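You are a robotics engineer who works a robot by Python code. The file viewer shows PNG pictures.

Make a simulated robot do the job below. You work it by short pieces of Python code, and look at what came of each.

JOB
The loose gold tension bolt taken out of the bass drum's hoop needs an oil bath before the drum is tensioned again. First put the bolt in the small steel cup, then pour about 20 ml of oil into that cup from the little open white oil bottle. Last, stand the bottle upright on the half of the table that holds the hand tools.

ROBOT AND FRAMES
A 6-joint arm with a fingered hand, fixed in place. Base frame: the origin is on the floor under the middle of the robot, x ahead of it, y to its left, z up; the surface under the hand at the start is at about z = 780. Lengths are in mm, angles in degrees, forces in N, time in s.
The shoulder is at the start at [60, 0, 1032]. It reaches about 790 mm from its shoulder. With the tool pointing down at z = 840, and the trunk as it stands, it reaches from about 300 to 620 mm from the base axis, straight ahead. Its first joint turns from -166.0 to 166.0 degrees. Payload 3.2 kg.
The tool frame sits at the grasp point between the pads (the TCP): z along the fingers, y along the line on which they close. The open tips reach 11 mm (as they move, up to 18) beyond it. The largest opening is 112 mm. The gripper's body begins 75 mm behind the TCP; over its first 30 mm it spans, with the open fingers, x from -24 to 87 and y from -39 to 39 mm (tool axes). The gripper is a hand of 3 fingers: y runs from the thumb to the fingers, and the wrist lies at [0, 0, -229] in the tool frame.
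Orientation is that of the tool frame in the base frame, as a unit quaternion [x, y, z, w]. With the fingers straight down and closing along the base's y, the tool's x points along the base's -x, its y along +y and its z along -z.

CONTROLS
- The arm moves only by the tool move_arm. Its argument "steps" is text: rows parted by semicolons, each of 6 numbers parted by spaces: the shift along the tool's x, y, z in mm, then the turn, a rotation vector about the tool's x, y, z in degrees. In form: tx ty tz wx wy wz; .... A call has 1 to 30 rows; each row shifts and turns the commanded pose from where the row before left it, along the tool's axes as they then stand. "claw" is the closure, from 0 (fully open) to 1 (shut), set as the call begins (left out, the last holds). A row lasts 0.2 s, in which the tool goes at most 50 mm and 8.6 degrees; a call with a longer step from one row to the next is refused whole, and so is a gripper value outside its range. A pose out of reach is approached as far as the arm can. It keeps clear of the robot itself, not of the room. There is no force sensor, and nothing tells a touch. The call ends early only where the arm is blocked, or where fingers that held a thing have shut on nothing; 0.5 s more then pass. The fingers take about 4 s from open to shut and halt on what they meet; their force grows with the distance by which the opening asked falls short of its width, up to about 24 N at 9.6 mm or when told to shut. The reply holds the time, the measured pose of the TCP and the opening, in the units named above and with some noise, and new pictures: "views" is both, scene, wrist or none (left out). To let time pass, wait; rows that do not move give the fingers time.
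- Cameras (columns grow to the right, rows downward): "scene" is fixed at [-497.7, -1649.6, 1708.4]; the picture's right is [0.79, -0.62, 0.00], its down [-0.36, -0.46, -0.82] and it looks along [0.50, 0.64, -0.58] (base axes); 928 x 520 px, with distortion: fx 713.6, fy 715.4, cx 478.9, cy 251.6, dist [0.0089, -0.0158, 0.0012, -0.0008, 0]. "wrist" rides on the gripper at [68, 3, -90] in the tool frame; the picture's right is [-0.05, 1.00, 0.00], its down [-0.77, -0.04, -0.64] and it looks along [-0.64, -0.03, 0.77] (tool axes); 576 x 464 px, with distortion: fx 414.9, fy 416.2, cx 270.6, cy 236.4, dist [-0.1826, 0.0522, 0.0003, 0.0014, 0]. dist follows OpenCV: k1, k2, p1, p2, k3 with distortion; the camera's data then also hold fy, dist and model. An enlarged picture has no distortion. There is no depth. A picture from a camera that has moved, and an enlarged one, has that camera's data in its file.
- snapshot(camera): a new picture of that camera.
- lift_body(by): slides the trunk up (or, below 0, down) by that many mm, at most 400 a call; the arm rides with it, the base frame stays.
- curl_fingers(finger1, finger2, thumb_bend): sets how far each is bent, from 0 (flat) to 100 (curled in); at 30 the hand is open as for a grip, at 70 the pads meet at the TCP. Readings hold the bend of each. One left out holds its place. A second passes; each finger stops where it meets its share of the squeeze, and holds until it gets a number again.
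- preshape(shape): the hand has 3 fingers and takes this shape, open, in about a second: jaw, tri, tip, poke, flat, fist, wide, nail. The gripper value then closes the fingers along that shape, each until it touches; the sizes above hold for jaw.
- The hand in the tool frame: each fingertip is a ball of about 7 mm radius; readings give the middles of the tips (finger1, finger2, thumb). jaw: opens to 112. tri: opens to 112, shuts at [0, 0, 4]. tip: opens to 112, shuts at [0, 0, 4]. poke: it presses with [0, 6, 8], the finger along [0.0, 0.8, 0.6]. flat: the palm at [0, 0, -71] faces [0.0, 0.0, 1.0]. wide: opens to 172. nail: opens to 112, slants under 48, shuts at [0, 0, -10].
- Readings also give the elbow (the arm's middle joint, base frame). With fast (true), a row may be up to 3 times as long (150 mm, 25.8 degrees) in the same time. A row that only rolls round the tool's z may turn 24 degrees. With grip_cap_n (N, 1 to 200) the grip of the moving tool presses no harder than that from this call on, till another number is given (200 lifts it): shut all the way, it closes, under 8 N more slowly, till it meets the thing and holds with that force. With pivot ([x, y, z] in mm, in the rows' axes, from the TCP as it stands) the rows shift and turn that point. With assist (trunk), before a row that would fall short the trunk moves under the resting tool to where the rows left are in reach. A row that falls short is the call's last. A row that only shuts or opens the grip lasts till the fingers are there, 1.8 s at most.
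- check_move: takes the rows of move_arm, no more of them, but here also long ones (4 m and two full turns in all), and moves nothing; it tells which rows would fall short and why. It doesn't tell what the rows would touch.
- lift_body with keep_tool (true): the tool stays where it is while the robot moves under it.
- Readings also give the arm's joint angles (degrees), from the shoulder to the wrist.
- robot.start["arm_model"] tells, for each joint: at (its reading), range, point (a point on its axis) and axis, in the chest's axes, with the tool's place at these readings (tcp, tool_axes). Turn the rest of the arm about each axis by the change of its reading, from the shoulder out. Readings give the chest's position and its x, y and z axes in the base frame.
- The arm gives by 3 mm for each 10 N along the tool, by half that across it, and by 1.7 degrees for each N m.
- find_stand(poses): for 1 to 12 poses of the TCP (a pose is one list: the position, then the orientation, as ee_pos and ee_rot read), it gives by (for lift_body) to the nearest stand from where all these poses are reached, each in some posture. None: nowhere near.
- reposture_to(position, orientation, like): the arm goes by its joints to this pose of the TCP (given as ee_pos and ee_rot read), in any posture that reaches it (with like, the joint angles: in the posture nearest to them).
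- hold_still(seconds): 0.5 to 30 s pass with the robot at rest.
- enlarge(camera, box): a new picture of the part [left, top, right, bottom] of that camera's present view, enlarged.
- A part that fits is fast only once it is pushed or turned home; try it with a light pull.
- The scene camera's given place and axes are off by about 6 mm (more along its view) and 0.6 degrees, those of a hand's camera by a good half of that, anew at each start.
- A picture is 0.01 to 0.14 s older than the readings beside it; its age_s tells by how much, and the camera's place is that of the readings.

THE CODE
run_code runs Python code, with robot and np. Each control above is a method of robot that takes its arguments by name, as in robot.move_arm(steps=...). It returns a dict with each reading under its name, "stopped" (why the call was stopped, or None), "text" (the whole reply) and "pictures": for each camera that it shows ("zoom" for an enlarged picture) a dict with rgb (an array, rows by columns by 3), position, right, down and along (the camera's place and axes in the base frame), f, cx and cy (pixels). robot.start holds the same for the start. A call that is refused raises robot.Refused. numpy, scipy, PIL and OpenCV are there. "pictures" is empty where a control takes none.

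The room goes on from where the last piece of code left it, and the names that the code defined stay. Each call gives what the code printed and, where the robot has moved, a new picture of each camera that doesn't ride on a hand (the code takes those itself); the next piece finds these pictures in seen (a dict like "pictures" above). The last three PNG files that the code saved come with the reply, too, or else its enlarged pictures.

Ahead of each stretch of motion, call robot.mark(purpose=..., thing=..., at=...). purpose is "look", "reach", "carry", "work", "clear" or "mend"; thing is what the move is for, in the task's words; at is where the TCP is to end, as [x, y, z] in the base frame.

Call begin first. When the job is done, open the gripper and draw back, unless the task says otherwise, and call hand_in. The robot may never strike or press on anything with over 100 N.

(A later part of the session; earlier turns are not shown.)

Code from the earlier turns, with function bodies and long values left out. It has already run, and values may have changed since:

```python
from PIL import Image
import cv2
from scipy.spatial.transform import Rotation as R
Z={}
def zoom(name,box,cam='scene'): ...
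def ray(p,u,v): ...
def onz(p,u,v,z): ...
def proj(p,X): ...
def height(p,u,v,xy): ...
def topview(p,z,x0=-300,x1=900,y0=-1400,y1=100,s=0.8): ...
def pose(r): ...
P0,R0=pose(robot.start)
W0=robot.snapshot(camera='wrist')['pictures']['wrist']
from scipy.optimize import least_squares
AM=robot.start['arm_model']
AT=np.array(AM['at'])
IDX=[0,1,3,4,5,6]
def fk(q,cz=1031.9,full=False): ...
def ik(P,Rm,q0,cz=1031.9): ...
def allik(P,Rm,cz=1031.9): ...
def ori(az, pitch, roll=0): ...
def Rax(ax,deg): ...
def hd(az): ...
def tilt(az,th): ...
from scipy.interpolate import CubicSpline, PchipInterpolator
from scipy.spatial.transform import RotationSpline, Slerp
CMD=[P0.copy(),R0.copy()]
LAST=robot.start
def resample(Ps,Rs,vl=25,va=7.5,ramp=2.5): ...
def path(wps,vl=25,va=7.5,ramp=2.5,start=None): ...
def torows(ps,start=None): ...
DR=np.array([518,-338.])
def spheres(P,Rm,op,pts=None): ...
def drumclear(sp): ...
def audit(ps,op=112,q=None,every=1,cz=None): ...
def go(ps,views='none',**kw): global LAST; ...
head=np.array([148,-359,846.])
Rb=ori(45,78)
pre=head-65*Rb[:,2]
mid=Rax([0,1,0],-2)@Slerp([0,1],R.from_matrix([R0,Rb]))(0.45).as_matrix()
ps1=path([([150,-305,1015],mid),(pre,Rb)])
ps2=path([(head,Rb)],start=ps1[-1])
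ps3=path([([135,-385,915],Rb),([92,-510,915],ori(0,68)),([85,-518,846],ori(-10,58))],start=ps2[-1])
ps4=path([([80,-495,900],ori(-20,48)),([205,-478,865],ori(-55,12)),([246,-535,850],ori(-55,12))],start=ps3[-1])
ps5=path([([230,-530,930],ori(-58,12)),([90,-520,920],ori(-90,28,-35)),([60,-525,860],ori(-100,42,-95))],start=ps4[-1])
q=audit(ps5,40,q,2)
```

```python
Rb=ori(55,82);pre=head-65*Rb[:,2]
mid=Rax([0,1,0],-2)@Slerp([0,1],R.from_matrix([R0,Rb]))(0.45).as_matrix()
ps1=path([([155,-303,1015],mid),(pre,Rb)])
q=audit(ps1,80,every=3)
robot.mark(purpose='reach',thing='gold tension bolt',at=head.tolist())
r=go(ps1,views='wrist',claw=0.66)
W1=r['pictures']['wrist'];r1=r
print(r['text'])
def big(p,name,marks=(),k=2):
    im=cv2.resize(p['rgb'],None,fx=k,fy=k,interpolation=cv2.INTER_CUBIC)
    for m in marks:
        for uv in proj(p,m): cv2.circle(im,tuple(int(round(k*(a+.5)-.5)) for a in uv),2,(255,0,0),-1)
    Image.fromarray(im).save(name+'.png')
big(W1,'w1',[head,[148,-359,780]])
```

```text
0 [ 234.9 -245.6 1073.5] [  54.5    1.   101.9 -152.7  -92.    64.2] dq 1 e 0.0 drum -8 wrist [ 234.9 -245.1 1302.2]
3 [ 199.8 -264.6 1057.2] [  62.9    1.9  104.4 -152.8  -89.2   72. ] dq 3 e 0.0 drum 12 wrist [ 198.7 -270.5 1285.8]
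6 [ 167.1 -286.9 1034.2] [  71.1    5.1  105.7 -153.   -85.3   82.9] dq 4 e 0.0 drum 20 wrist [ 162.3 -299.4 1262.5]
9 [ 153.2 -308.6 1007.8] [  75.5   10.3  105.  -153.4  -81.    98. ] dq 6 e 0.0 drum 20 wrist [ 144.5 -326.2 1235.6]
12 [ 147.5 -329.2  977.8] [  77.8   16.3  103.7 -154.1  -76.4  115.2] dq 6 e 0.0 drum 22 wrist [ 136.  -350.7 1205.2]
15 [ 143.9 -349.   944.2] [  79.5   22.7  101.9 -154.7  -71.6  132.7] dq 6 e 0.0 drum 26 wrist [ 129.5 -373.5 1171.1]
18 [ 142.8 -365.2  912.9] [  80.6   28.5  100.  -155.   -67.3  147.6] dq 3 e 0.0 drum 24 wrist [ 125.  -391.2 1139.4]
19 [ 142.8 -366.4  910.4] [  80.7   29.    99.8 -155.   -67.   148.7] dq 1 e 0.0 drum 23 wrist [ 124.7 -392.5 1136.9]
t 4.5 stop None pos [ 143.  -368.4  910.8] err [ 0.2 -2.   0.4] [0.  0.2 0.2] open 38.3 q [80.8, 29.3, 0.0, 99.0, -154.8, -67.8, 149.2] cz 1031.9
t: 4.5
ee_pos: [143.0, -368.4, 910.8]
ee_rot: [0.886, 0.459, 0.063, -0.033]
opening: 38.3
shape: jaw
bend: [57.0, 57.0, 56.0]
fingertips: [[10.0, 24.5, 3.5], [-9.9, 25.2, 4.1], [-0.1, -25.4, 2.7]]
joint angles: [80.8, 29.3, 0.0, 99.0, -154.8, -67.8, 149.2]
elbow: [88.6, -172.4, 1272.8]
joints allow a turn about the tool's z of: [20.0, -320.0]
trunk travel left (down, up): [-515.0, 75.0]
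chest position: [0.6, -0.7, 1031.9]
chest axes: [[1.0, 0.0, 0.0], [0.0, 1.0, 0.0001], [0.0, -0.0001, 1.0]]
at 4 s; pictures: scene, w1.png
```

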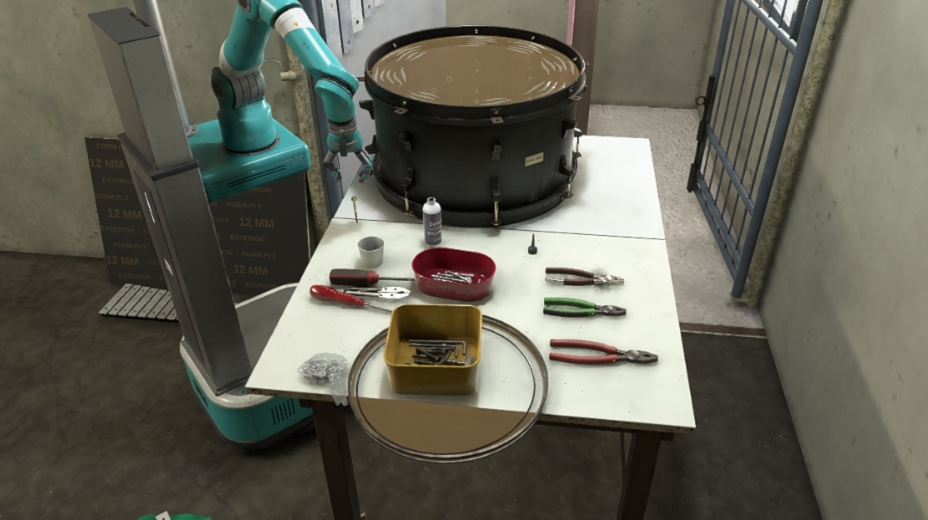

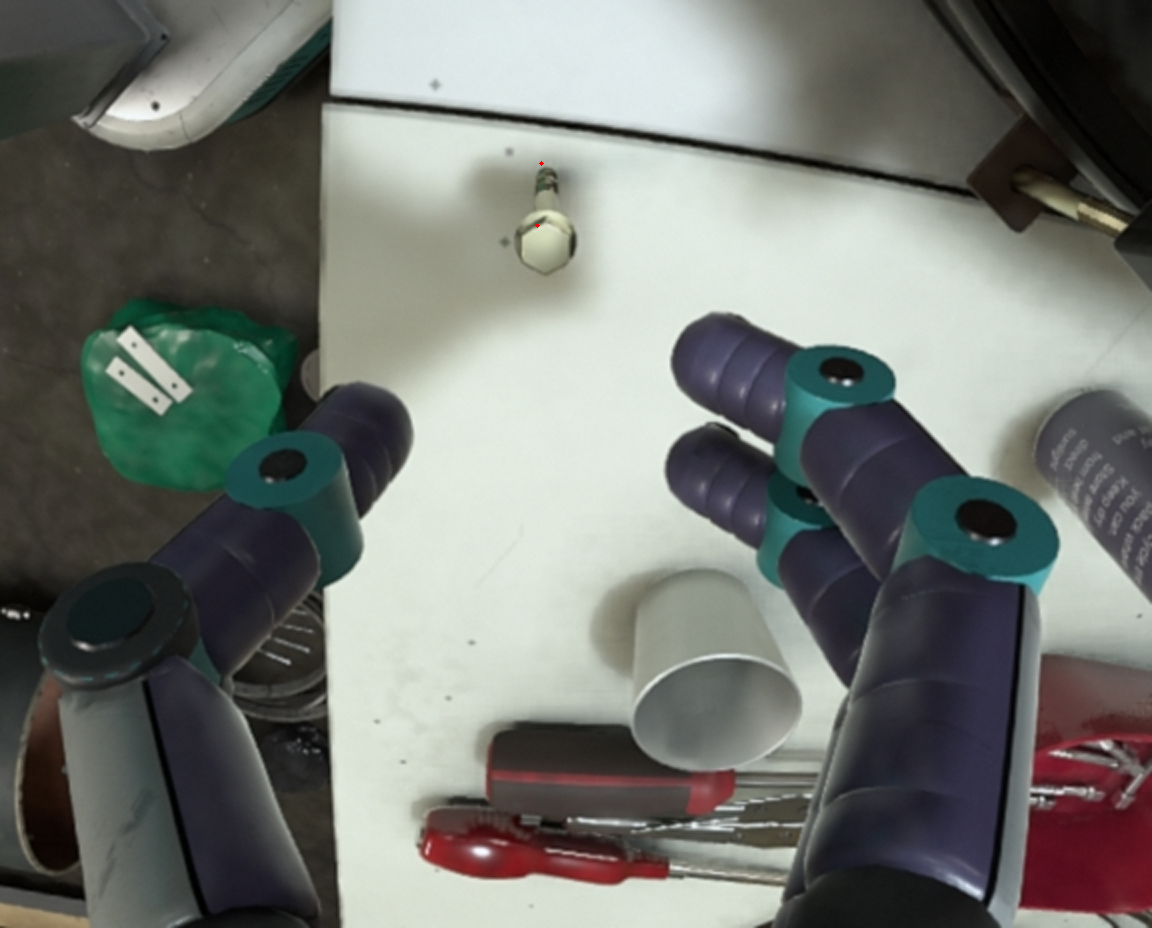

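```python
r=robot.snapshot(camera='wrist');print(r.keys(),r['pictures']['wrist']['position'],W1['position'])
zoom('w1bolt',[200,30,340,150],'wrist');zoom('w1cup',[280,270,430,400],'wrist');zoom('s1',[290,130,420,235])
for k in('w1bolt','w1cup'):print(Z[k]['position'],Z[k]['along']*100)
```

```text
dict_keys(['stopped', 'text', 'taken', 'pictures']) [ 176.2 -327.2 1010.3] [ 176.2 -327.2 1010.3]
w1bolt 1467.9 291.0 767.8 (461, 576, 3)
w1cup 1377.1 -7.1 -111.5 (461, 576, 3)
s1 3532.8 1076.6 600.5 (518, 928, 3)
[ 176.2 -327.2 1010.3] [-32.7 -40.5 -85.4]
[ 176.2 -327.2 1010.3] [-32.7 -40.5 -85.4]
at 4 s; pictures: w1bolt.png, w1cup.png, s1.png
```

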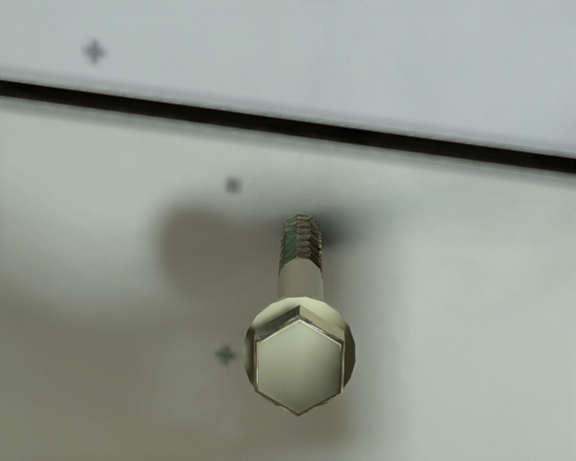

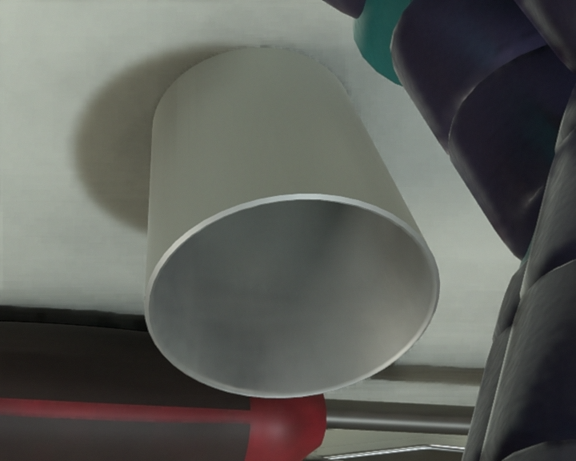

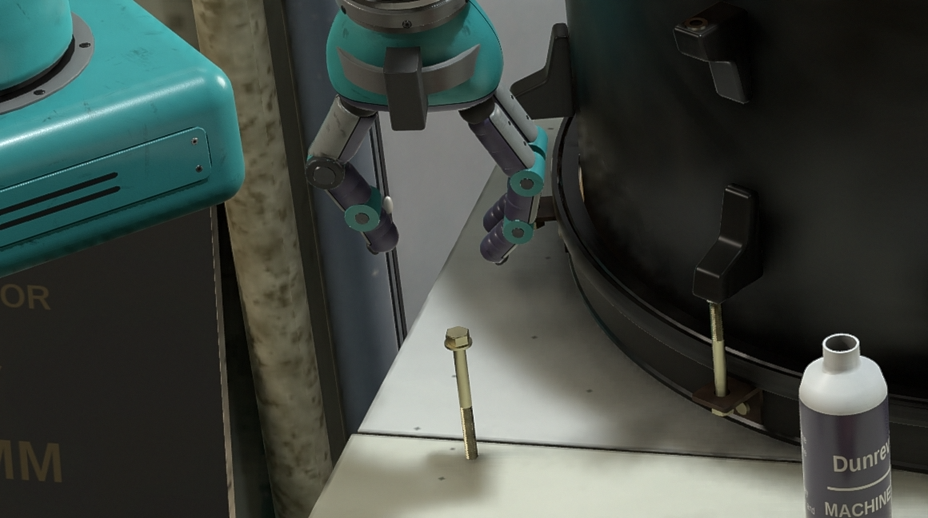

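```python
zoom('w1tips',[140,120,420,300],'wrist');zoom('s1tips',[325,160,385,192])
P1,R1=pose(r1);tips1=np.array(r1['fingertips'])@R1.T+P1
print(proj(Z['w1tips'],tips1),proj(Z['s1tips'],tips1))
print(fk(r1['joint angles'])[0],P1)
print(R1.T@(W1['position']-P1),R0.T@(W0['position']-P0))
```

```text
w1tips 823.0 268.2 285.3 (461, 576, 3)
s1tips 10956.1 2364.7 1416.9 (518, 928, 3)
[[452.3 153. ]
 [443.6 268.8]
 [ 88.6 233. ]] [[579.6 281. ]
 [575.6 367.6]
 [232.2 327.3]]
[ 142.3 -368.6  911.6] [ 143.  -368.4  910.8]
[ 66.4   3.3 -91. ] [ 68.1   1.6 -90.7]
at 4 s; pictures: w1tips.png, s1tips.png
```

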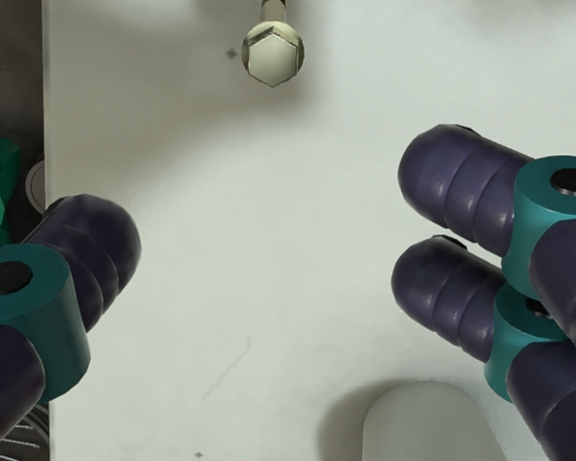

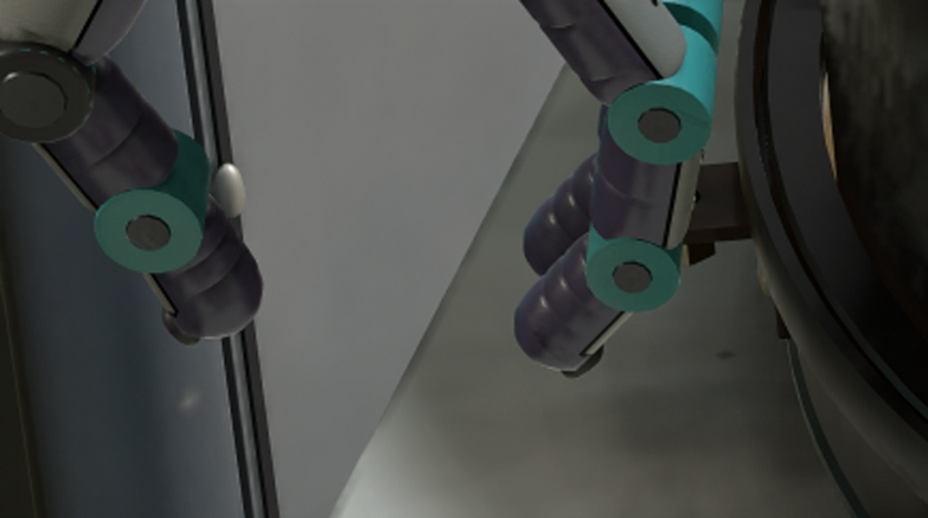

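```python
np.set_printoptions(precision=2)
CT=np.array([67.7,2.8,-90.4])
def camR(p): return np.stack([p['right'],p['down'],p['along']],1)
RC=R.from_matrix([R0.T@camR(W0),R1.T@camR(W1)]).mean().as_matrix()
def tcp_of(p):
    Rm=R.from_matrix(camR(p)@RC.T).as_matrix();return p['position']-Rm@CT,Rm
print(tcp_of(W0)[0],tcp_of(W1)[0],CMD[0])
def isscene(p): return p['position'][1]<-1500
def corr(p,x=None):
    x=CAL if x is None else x
    c=x[:6] if isscene(p) else x[6:12];q=dict(p);M=camR(p)
    q['position']=p['position']+M@c[:3];M=M@R.from_rotvec(np.radians(c[3:])).as_matrix()
    q['right'],q['down'],q['along']=M.T;return q
OBS=[] # name,pic,u,v,sigma mm
def ob(n,p,u,v,s=.3):OBS.append((n,p,u,v,s))
def h2(u,v):return (u+.5)/2-.5,(v+.5)/2-.5
ob('top',Z['bolt'],421,94);ob('top',Z['w1bolt'],299,367)
ob('foot',Z['bolt'],459,422);ob('foot',Z['w1bolt'],301,234,.5)
ob('s_a',Z['bolt'],316,347);ob('s_a',Z['w1bolt'],94,50)
ob('s_b',Z['bolt'],408.5,401);ob('s_b',Z['w1bolt'],233,185)
ob('s_c',Z['bolt'],380,479);ob('s_c',Z['w1bolt'],226,355)
ob('s_d',Z['cup'],19,452);ob('s_d',Z['w1tips'],199,455)
ob('s_e',Z['bolt'],146,363,.7);ob('s_e',W1,*h2(323,104),.7)
ob('rim',Z['cup'],461,184,.5);ob('rim',Z['w1cup'],291,296,.8)
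PRI={}
P,Rm=tcp_of(W1)
for n,t,a,b in [('f1',[10,25.3,3.6],(449,175),(571,238)),('f2',[-10,25.3,3.6],(435,281),(562,323)),('th',[0,-26,2.7],(94,242),(215,290))]:
    ob(n,Z['w1tips'],*a,.4);ob(n,Z['s1tips'],*b,.4);PRI[n]=(P+Rm@t,.7)
P,Rm=tcp_of(W0)
for n,t,a,b in [('f10',[10,62.5,4.3],(978,358),(377,370)),('f20',[-10,62.5,4.3],(945,466),(419,359)),('th0',[0,-63.3,3.2],(134,443),(556,461))]:
    ob(n,W0,*h2(*a),.7);ob(n,Z['hand'],*b,.7);PRI[n]=(P+Rm@t,.9)
def tri(os_,x=None):
    A=np.zeros((3,3));b=np.zeros(3)
    for p,u,v in os_:
        o,d=ray(corr(p,x),u,v);M=np.eye(3)-np.outer(d,d);A+=M;b+=M@o
    return np.linalg.solve(A,b)
def BA():
    global CAL,PT,ZT
    names=list(dict.fromkeys(o[0] for o in OBS));CAL=np.zeros(12)
    loc=[camR(p).T@ray(p,u,v)[1] for n,p,u,v,s in OBS]
    x0=np.r_[CAL,780,np.concatenate([tri([o[1:4] for o in OBS if o[0]==n]) for n in names])]
    def res(x):
        X=dict(zip(names,x[13:].reshape(-1,3)));r=[x[:12]/np.array([4,4,8,.4,.4,.4,2,2,3,.25,.25,.25]),[(x[12]-780)/5]]
        for (n,p,u,v,s),l in zip(OBS,loc):
            q=corr(p,x);r.append(np.cross(camR(q)@l,X[n]-q['position'])/s)
        for n in names:
            if n.startswith('s_') or n=='foot': r.append([(X[n][2]-x[12])/.3])
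            if n in PRI:r.append((X[n]-PRI[n][0])/PRI[n][1])
        r.append((X['top']-X['foot'])[:2]/.2)
        return np.concatenate(r)
    f=least_squares(res,x0);CAL=f.x[:12];ZT=f.x[12];PT=dict(zip(names,f.x[13:].reshape(-1,3)))
    print('cost',f.cost,'CAL',CAL,'ZT',ZT)
    for n in names:print(n,PT[n],PT[n]-PRI[n][0] if n in PRI else '')
BA()
P,Rm=tcp_of(W1)
for n in('f1','f2','th','top'):print(n,Rm.T@(PT[n]-P))
```

```text
[ 237.34 -245.1  1074.93] [ 142.44 -369.66  911.2 ] [ 142.81 -366.41  910.37]
cost 5.513559869379134 CAL [ 1.05 -1.2  -1.21 -0.28  0.03  0.03  0.18 -0.74 -4.91 -0.13  0.04 -0.03] ZT 780.8787523079967
top [ 148.57 -361.77  850.71] 
foot [ 148.55 -361.73  780.95] 
s_a [ 140.55 -323.46  780.94] 
s_b [ 144.79 -349.86  780.94] 
s_c [ 127.85 -369.01  780.91] 
s_d [  21.19 -480.09  780.7 ] 
s_e [ 113.55 -308.02  780.84] 
rim [  96.72 -519.52  829.75] 
f1 [ 168.86 -375.81  909.33] [-0.25 -0.07  0.34]
f2 [ 157.64 -391.48  906.06] [-0.05  0.43 -0.08]
th [ 121.52 -354.14  907.83] [ 0.11  0.21 -0.78]
f10 [ 227.83 -182.49 1070.94] [0.61 0.14 0.42]
f20 [ 247.57 -182.35 1070.92] [0.36 0.25 0.38]
th0 [ 237.26 -308.4  1071.62] [-0.21  0.01 -0.21]
f1 [ 9.85 25.14  3.23]
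f2 [-9.69 25.01  3.73]
th [  0.12 -26.03   3.51]
top [ 1.28  0.64 61.3 ]
at 4 s; pictures: none, as the robot has not moved
```

```python
CMD[0],CMD[1]=tcp_of(W1);Rg=CMD[1].copy()
Pg=np.array([148.57,-361.77,846.5])-Rg@[0,2,3.5]
robot.mark(purpose='reach',thing='gold tension bolt',at=Pg.tolist())
r=go(path([(Pg,Rg)],vl=14),views='wrist');W2=r['pictures']['wrist'];r2=r
print(tcp_of(W2)[0],Pg)
zoom('w2tips',[140,120,420,300],'wrist');zoom('s2tips',[320,185,390,228])
```

```text
t 6.2 stop None pos [ 145.6 -358.4  849.9] err [-1.06  2.63 -0.07] [-0.03  0.04 -0.15] open 38.3 q [80.1, 35.0, 0.0, 105.0, -157.9, -53.9, 143.6] cz 1031.9
[ 146.65 -358.9   849.27] [ 146.66 -361.03  849.97]
w2tips 823.0 268.2 285.3 (461, 576, 3)
s2tips 8615.9 1958.7 802.1 (518, 928, 3)
at 6 s; pictures: scene, w2tips.png, s2tips.png
```

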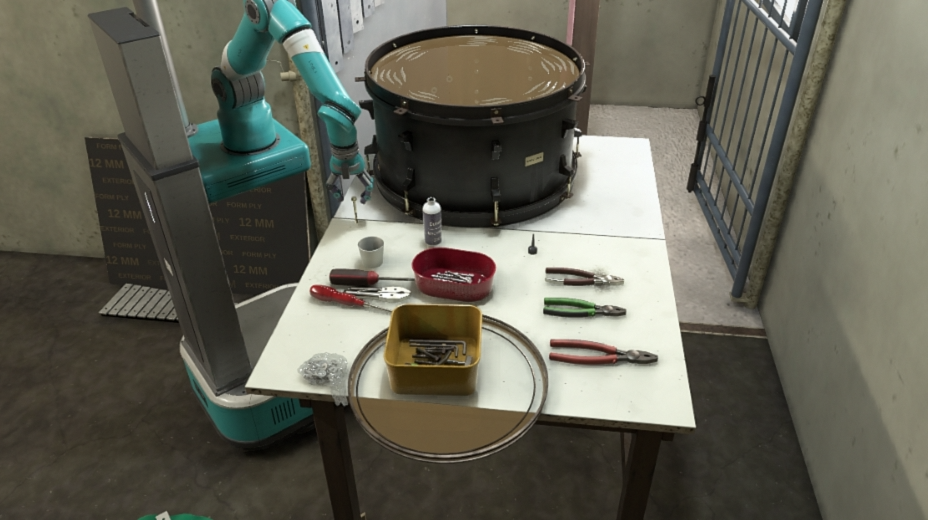

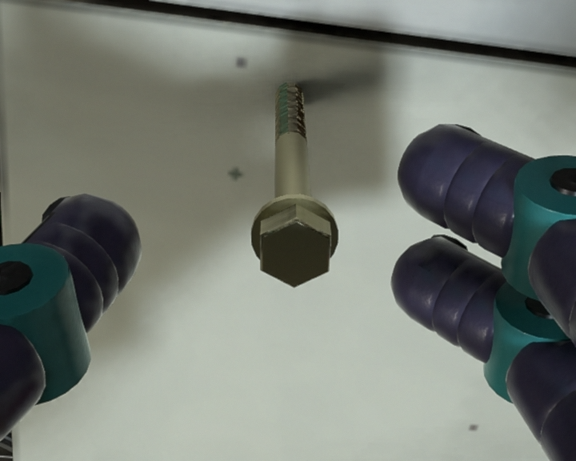

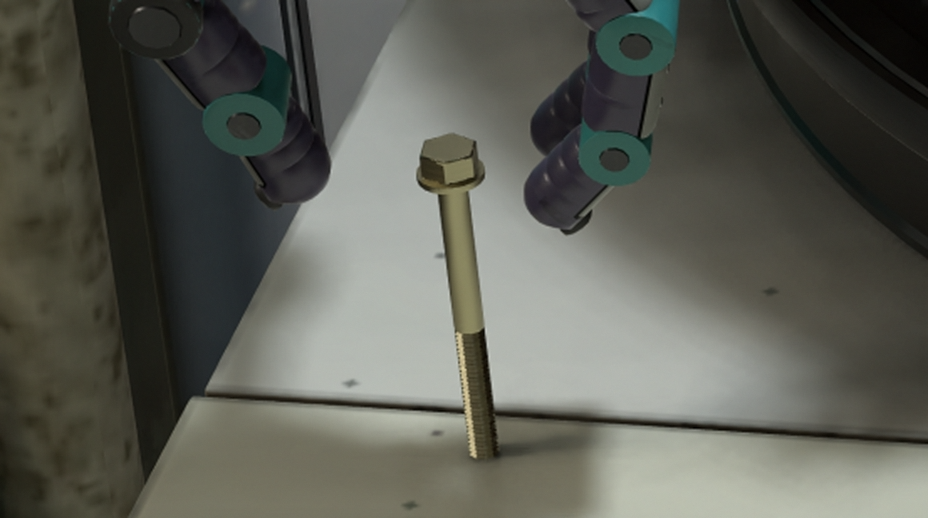

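```python
P,Rm=tcp_of(W2)
t=tri([(Z['w2tips'],296,253),(Z['s2tips'],449,147)]);print(t,Rm.T@(t-P))
Pn=CMD[0]+[0,-2.2,0.7]
robot.mark(purpose='reach',thing='gold tension bolt',at=Pg.tolist())
r=go([(Pn,Rg)]*7,views='wrist',claw=1.0,grip_cap_n=6);W3=r['pictures']['wrist'];print(r['text'])
print(tcp_of(W3)[0])
zoom('w3tips',[140,120,420,300],'wrist');zoom('s3tips',[320,185,390,228])
```

```text
[ 149.55 -360.84  850.04] [ 0.2   3.49 -0.76]
t 8.1 stop None pos [ 147.7 -361.5  850.1] err [ 1.04  1.73 -0.57] [-0.04  0.03  0.  ] open 4.5 q [80.0, 35.3, 0.0, 104.2, -157.8, -54.4, 143.9] cz 1032.0
t: 8.1
ee_pos: [147.7, -361.5, 850.1]
ee_rot: [0.886, 0.459, 0.063, -0.034]
opening: 4.5
shape: jaw
bend: [68.0, 69.0, 68.0]
fingertips: [[9.8, 9.3, 4.4], [-10.6, 9.5, 4.9], [-0.2, -11.5, 4.0]]
joint angles: [80.0, 35.3, 0.0, 104.2, -157.8, -54.4, 143.9]
elbow: [90.8, -196.7, 1251.5]
joints allow a turn about the tool's z of: [30.0, -310.0]
trunk travel left (down, up): [-515.0, 75.0]
chest position: [0.5, -0.6, 1032.0]
chest axes: [[1.0, 0.0, 0.0001], [0.0, 1.0, 0.0], [-0.0001, 0.0, 1.0]]
[ 146.84 -361.57  849.49]
w3tips 823.0 268.2 285.3 (461, 576, 3)
s3tips 8615.9 1958.7 802.1 (518, 928, 3)
at 8 s; pictures: scene, w3tips.png, s3tips.png
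```

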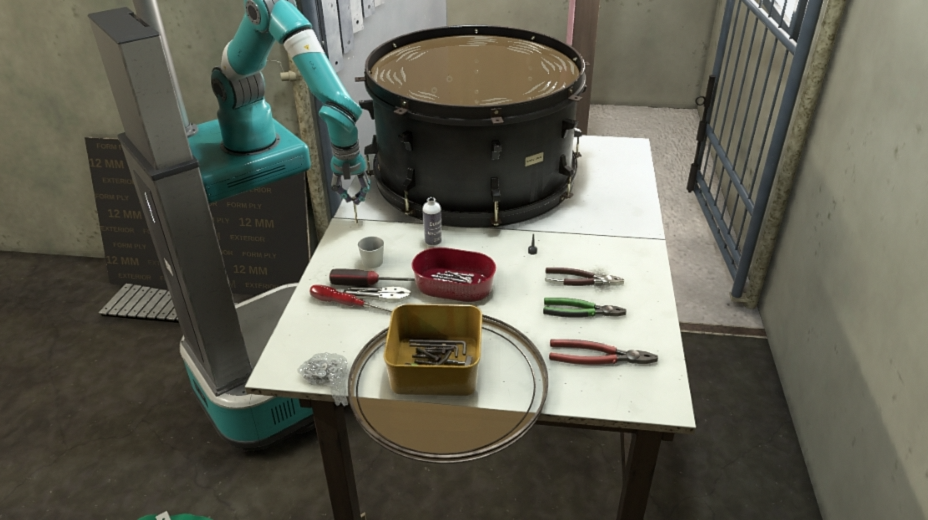

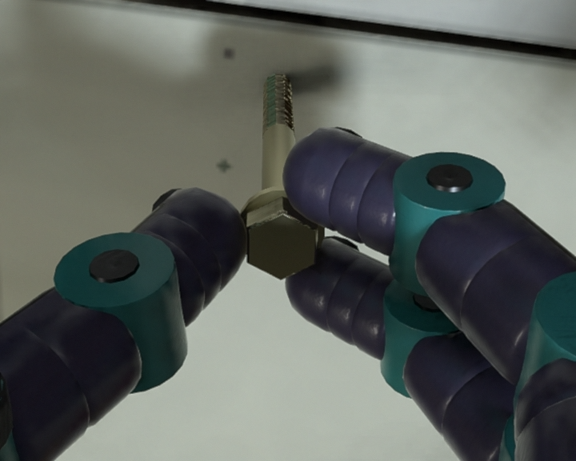

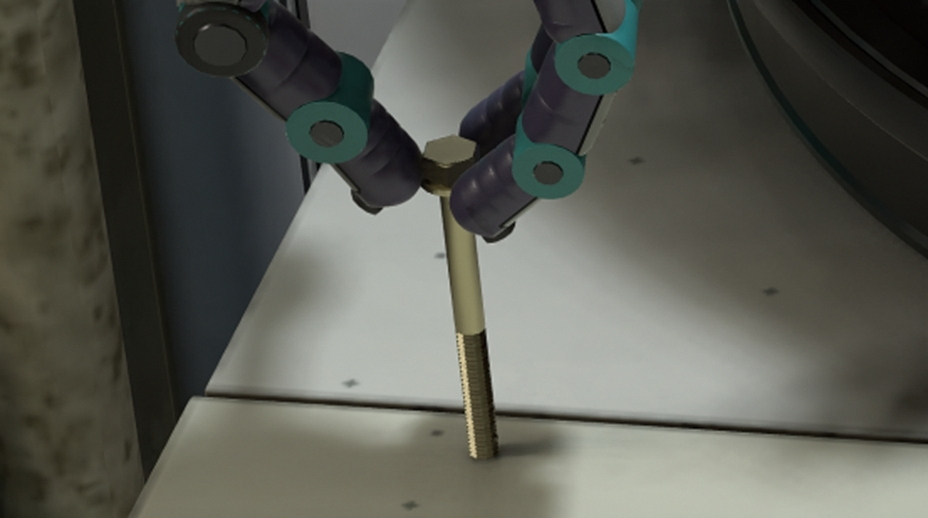

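```python
P,Rm=tcp_of(W3);CMD[0]=P.copy()
tipT=Rg.T@(PT['foot']-P);print(tipT)
CUP=np.array([96.7,-519.5,0])
Rc=tilt(25,13)@Rax([0,0,1],-5)@Rg
tip_end=CUP-15*hd(25)+[0,0,785]
Pc=tip_end-Rc@tipT
ps=path([(P+[0,-3,35],Rg),(P+[-15,-45,72],Slerp([0,1],R.from_matrix([Rg,Rc]))(.3).as_matrix()),(Pc+[3,2,62],Rc)],vl=22)
q=audit(ps,8,every=2);audit([(Pc,Rc)],8,q)
c=robot.check_move(steps=torows(ps+[(Pc,Rc)]))['text'];print(c)
if c.startswith('every'):
    robot.mark(purpose='carry',thing='gold tension bolt',at=Pc.tolist())
    r=go(ps,views='wrist');W4=r['pictures']['wrist'];print(tcp_of(W4)[0],CMD[0])
    big(W4,'w4');zoom('w4cup',[160,0,410,200],'wrist');zoom('s4',[310,195,430,275])
```

```text
[-8.9   1.69 67.96]
0 [ 146.84 -361.61  853.53] [  79.98   35.04  103.93 -157.63  -55.06  144.27] dq 1 e 0.0 drum 19 wrist [ 128.75 -388.6  1079.91]
2 [ 146.84 -364.61  884.67] [  80.05   31.72  101.64 -156.24  -61.73  147.2 ] dq 4 e 0.0 drum 19 wrist [ 128.79 -391.57 1111.06]
4 [ 138.34 -388.59  914.83] [  80.69   31.71   93.69 -156.38  -70.38  152.59] dq 5 e 0.0 drum 22 wrist [ 127.55 -411.38 1142.14]
6 [ 125.66 -425.45  921.43] [  81.36   36.44   83.33 -158.44  -75.77  157.39] dq 5 e 0.0 drum 30 wrist [ 127.15 -441.48 1149.57]
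8 [ 113.72 -463.99  920.21] [  82.02   43.06   71.25 -159.77  -81.29  161.38] dq 6 e 0.0 drum 42 wrist [ 126.55 -474.12 1148.32]
10 [ 102.75 -501.62  916.49] [  82.66   51.23   56.41 -159.59  -88.67  165.16] dq 8 e 0.0 drum 57 wrist [ 125.39 -506.9  1144.01]
12 [  98.42 -517.    914.09] [  82.9    55.43   48.66 -158.9   -92.8   166.95] dq 2 e 0.0 drum 64 wrist [ 124.92 -520.44 1141.23]
0 [  95.42 -519.    852.09] [  83.25   59.82   53.48 -163.8   -81.06  163.18] dq 12 e 0.0 drum 67 wrist [ 121.92 -522.44 1079.23]
every row is in reach
fingertips at the last pose, as now bent (base frame): [[108.0, -516.0, 848.0], [94.0, -531.0, 848.0], [86.0, -511.0, 850.0]]
t 11.2 stop None pos [  97.  -518.2  915.7] err [-1.42 -1.2   1.61] [-0.12 -0.02 -0.16] open 3.1 q [83.0, 55.4, 0.0, 48.3, -158.7, -93.2, 166.8] cz 1031.9
[  98.3  -518.65  913.33] [  98.42 -517.    914.09]
w4cup 870.2 255.1 536.9 (461, 576, 3)
s4 4636.6 1170.8 366.6 (518, 928, 3)
at 11 s; pictures: scene, w4.png, w4cup.png, s4.png
```

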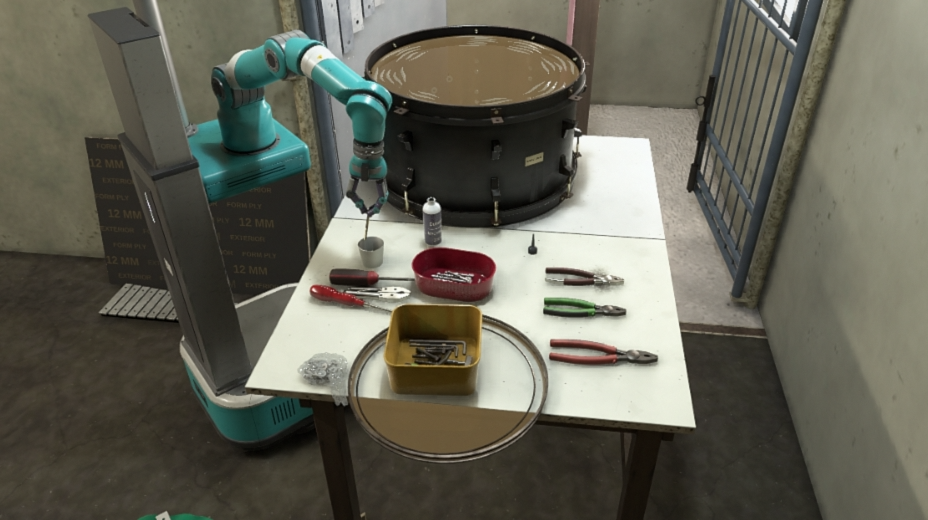

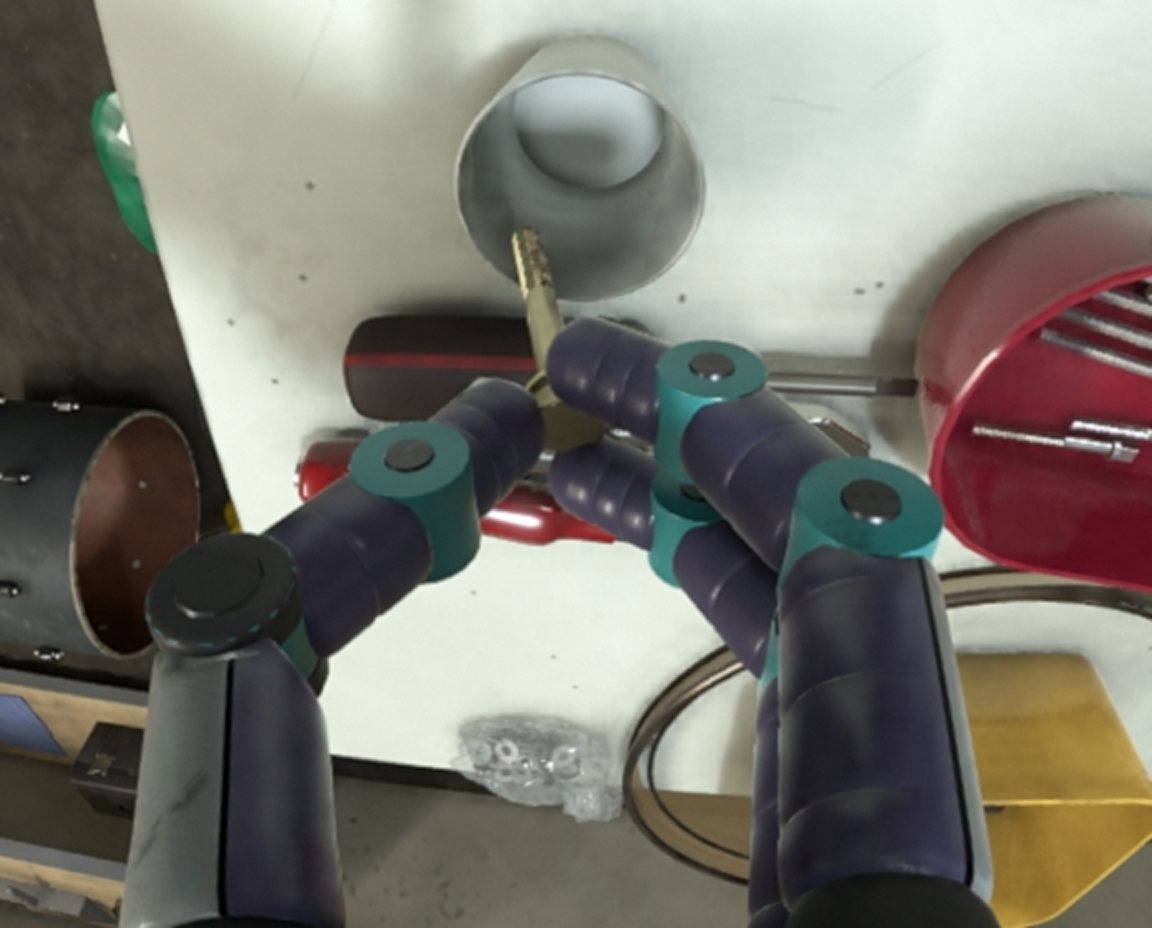

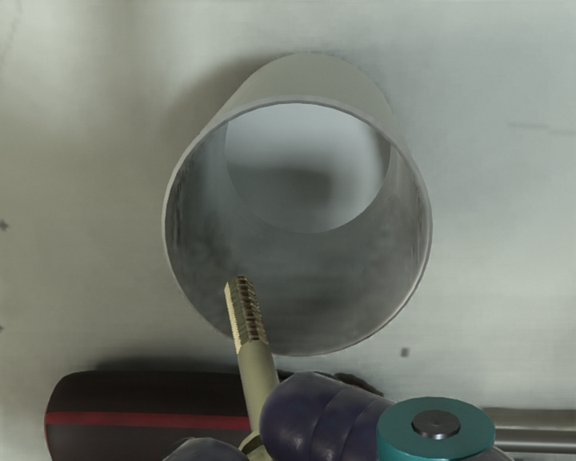

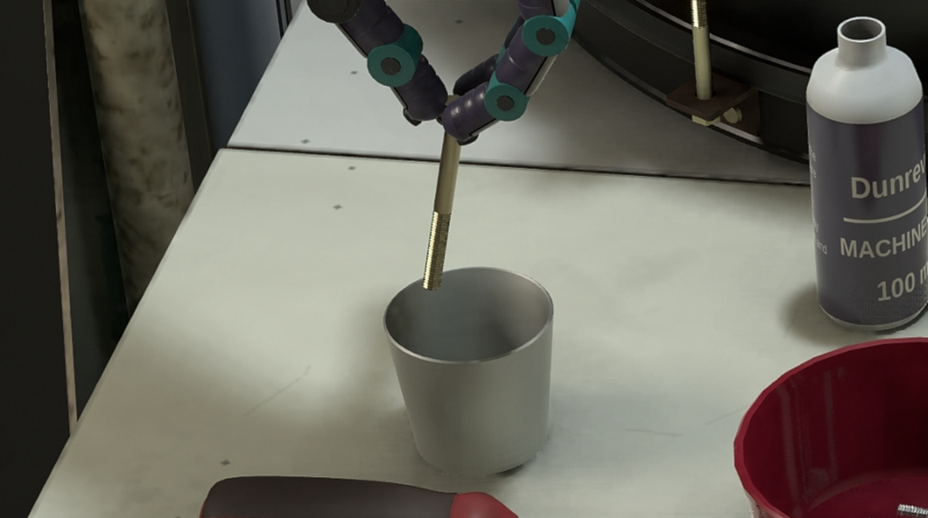

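```python
zoom('w4c2',[215,10,370,160],'wrist')
P,Rm=tcp_of(W4)
tp=tri([(Z['w4cup'],238,286),(Z['s4'],431,287)]);th_=tri([(Z['w4cup'],255,353),(Z['s4'],442,211)])
print(tp,Rm.T@(tp-P),th_,Rm.T@(th_-P),tp-CUP)
def circ(pts):
    f=least_squares(lambda c:np.linalg.norm(pts[:,:2]-c[:2],axis=1)-c[2],np.r_[pts[:,:2].mean(0),20]);return f.x
q_=corr(Z['w4cup'])
print('rim',circ(np.array([onz(q_,*a,829.8) for a in[(162,222),(433,222),(298,96),(298,357),(200,131),(395,133),(392,313),(200,312)]])))
print('bottom',circ(np.array([onz(q_,*a,783) for a in[(225,150),(391,150),(306,233),(250,208),(365,208)]])))
```

```text
w4c2 1160.8 222.5 675.3 (461, 576, 3)
[  86.78 -515.35  842.79] [-0.44 -4.16 71.43] [  92.84 -517.55  871.44] [-0.03 -0.87 42.24] [ -9.92   4.15 842.79]
rim [  97.89 -519.45   27.52]
bottom [  98.26 -519.33   20.16]
at 11 s; pictures: w4c2.png
```

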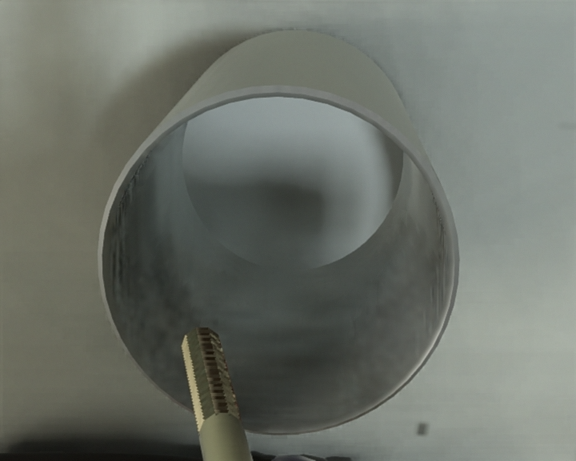

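```python
CUP=np.array([97.5,-519.4,0])
tipT=Rm.T@(tp-P);CMD[0]=P+[0,1,0.5];CMD[1]=Rm.copy()
Rc=tilt(180,2)@Rm
Pc=CUP+13*hd(160)+[0,0,784]-Rc@tipT
ps=path([(Pc,Rc)],vl=14);audit(ps,8,every=9)
robot.mark(purpose='carry',thing='gold tension bolt',at=Pc.tolist())
r=go(ps,views='wrist');W5=r['pictures']['wrist'];print(tcp_of(W5)[0],CMD[0])
zoom('w5cup',[140,60,420,300],'wrist');zoom('s5',[310,195,430,275])
```

```text
0 [  98.12 -517.68  911.21] [  83.03   55.58   48.94 -159.03  -92.05  166.2 ] dq 1 e 0.0 drum 65 wrist [ 123.79 -520.71 1138.44]
6 [  94.34 -518.25  854.9 ] [  84.27   58.89   54.57 -161.9   -80.22  160.71] dq 0 e 0.0 drum 72 wrist [ 112.41 -521.29 1082.86]
t 12.9 stop None pos [  94.6 -516.6  856.9] err [0.26 1.65 2.  ] [ 0.   -0.14  0.13] open 3.1 q [84.2, 58.1, 0.0, 55.4, -162.1, -79.9, 160.9] cz 1031.9
[  94.24 -517.8   856.76] [  94.34 -518.25  854.9 ]
w5cup 759.9 269.7 341.3 (461, 576, 3)
s5 4636.6 1170.8 366.6 (518, 928, 3)
at 13 s; pictures: scene, w5cup.png, s5.png
```

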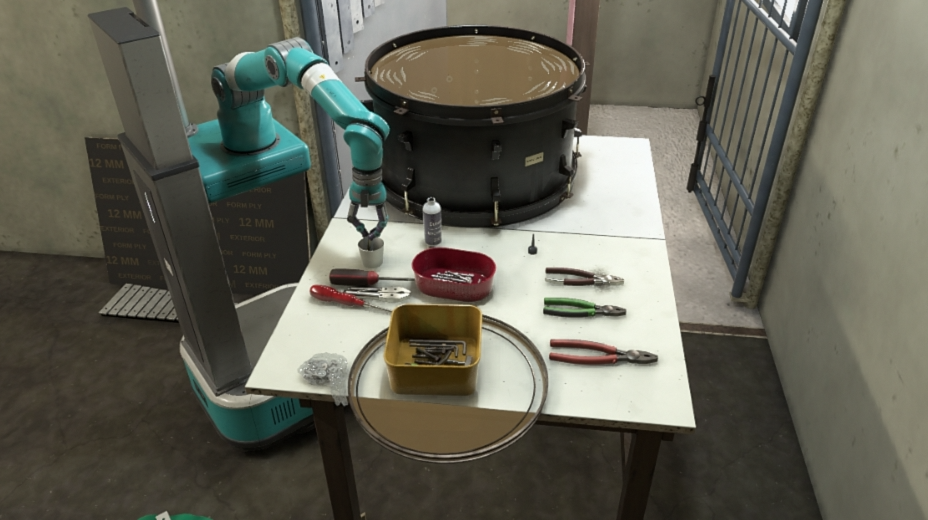

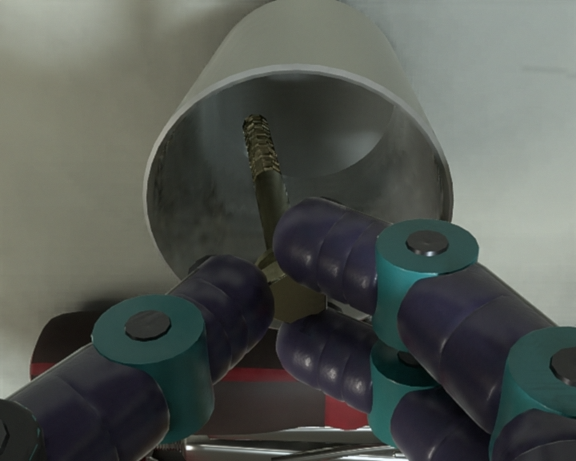

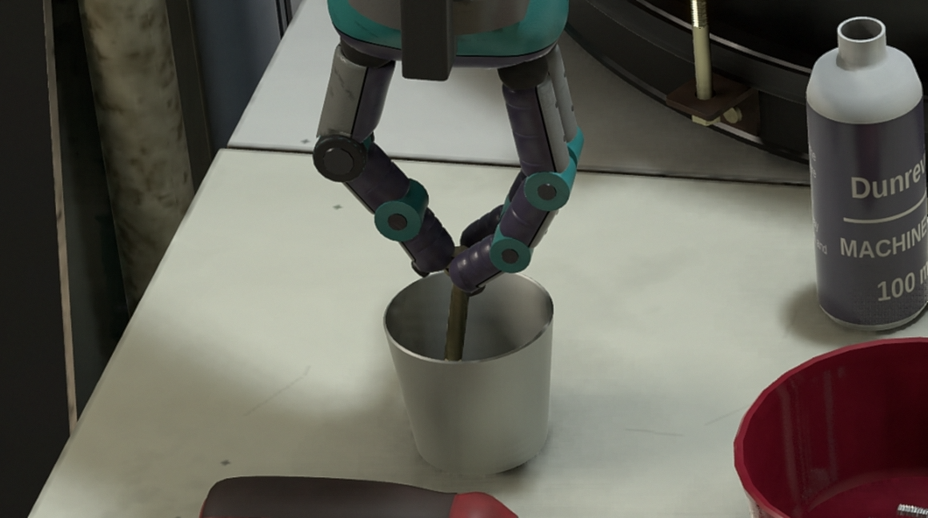

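```python
pb=corr(zoom('bot2',[395,192,470,250]))
pz=corr(Z['bot'])
o=onz(pz,448,443,ZT);print('bot',o,height(pz,432,82,o))
print('wrist base',tri([(Z['bot'],448,443),(W1,*h2(1090,442))]))
pa=corr(zoom('area',[300,150,520,320]))
def ring(c,z,r,n=72):
    a=np.linspace(0,2*np.pi,n);return np.stack([c[0]+r*np.cos(a),c[1]+r*np.sin(a),np.full(n,z)],1)
def draw(p,name,curves,k=1,cols=[(255,0,0),(0,255,0),(0,128,255),(255,255,0),(255,0,255)]):
    im=cv2.resize(p['rgb'],None,fx=k,fy=k,interpolation=cv2.INTER_CUBIC)
    for i,c in enumerate(curves):
        for uv in proj(p,c):
            if np.abs(uv).max()<5000: cv2.circle(im,tuple(int(round(k*(a+.5)-.5)) for a in uv),1,cols[i%len(cols)],-1)
    Image.fromarray(im).save(name+'.png')
draw(pb,'bot2',[ring(o,ZT+z,r) for z,r in[(0,18.5),(3,20),(86,20),(92,20),(100,15),(102,8.2),(111,8.2)]],2)
```

```text
bot2 6393.7 879.6 532.5 (518, 928, 3)
bot [ 246.05 -536.74  780.88] [ 246.15 -536.8   891.99]
wrist base [ 245.46 -538.92  782.93]
area 2181.5 674.3 309.8 (518, 928, 3)
at 13 s; pictures: area.png, bot2.png
```

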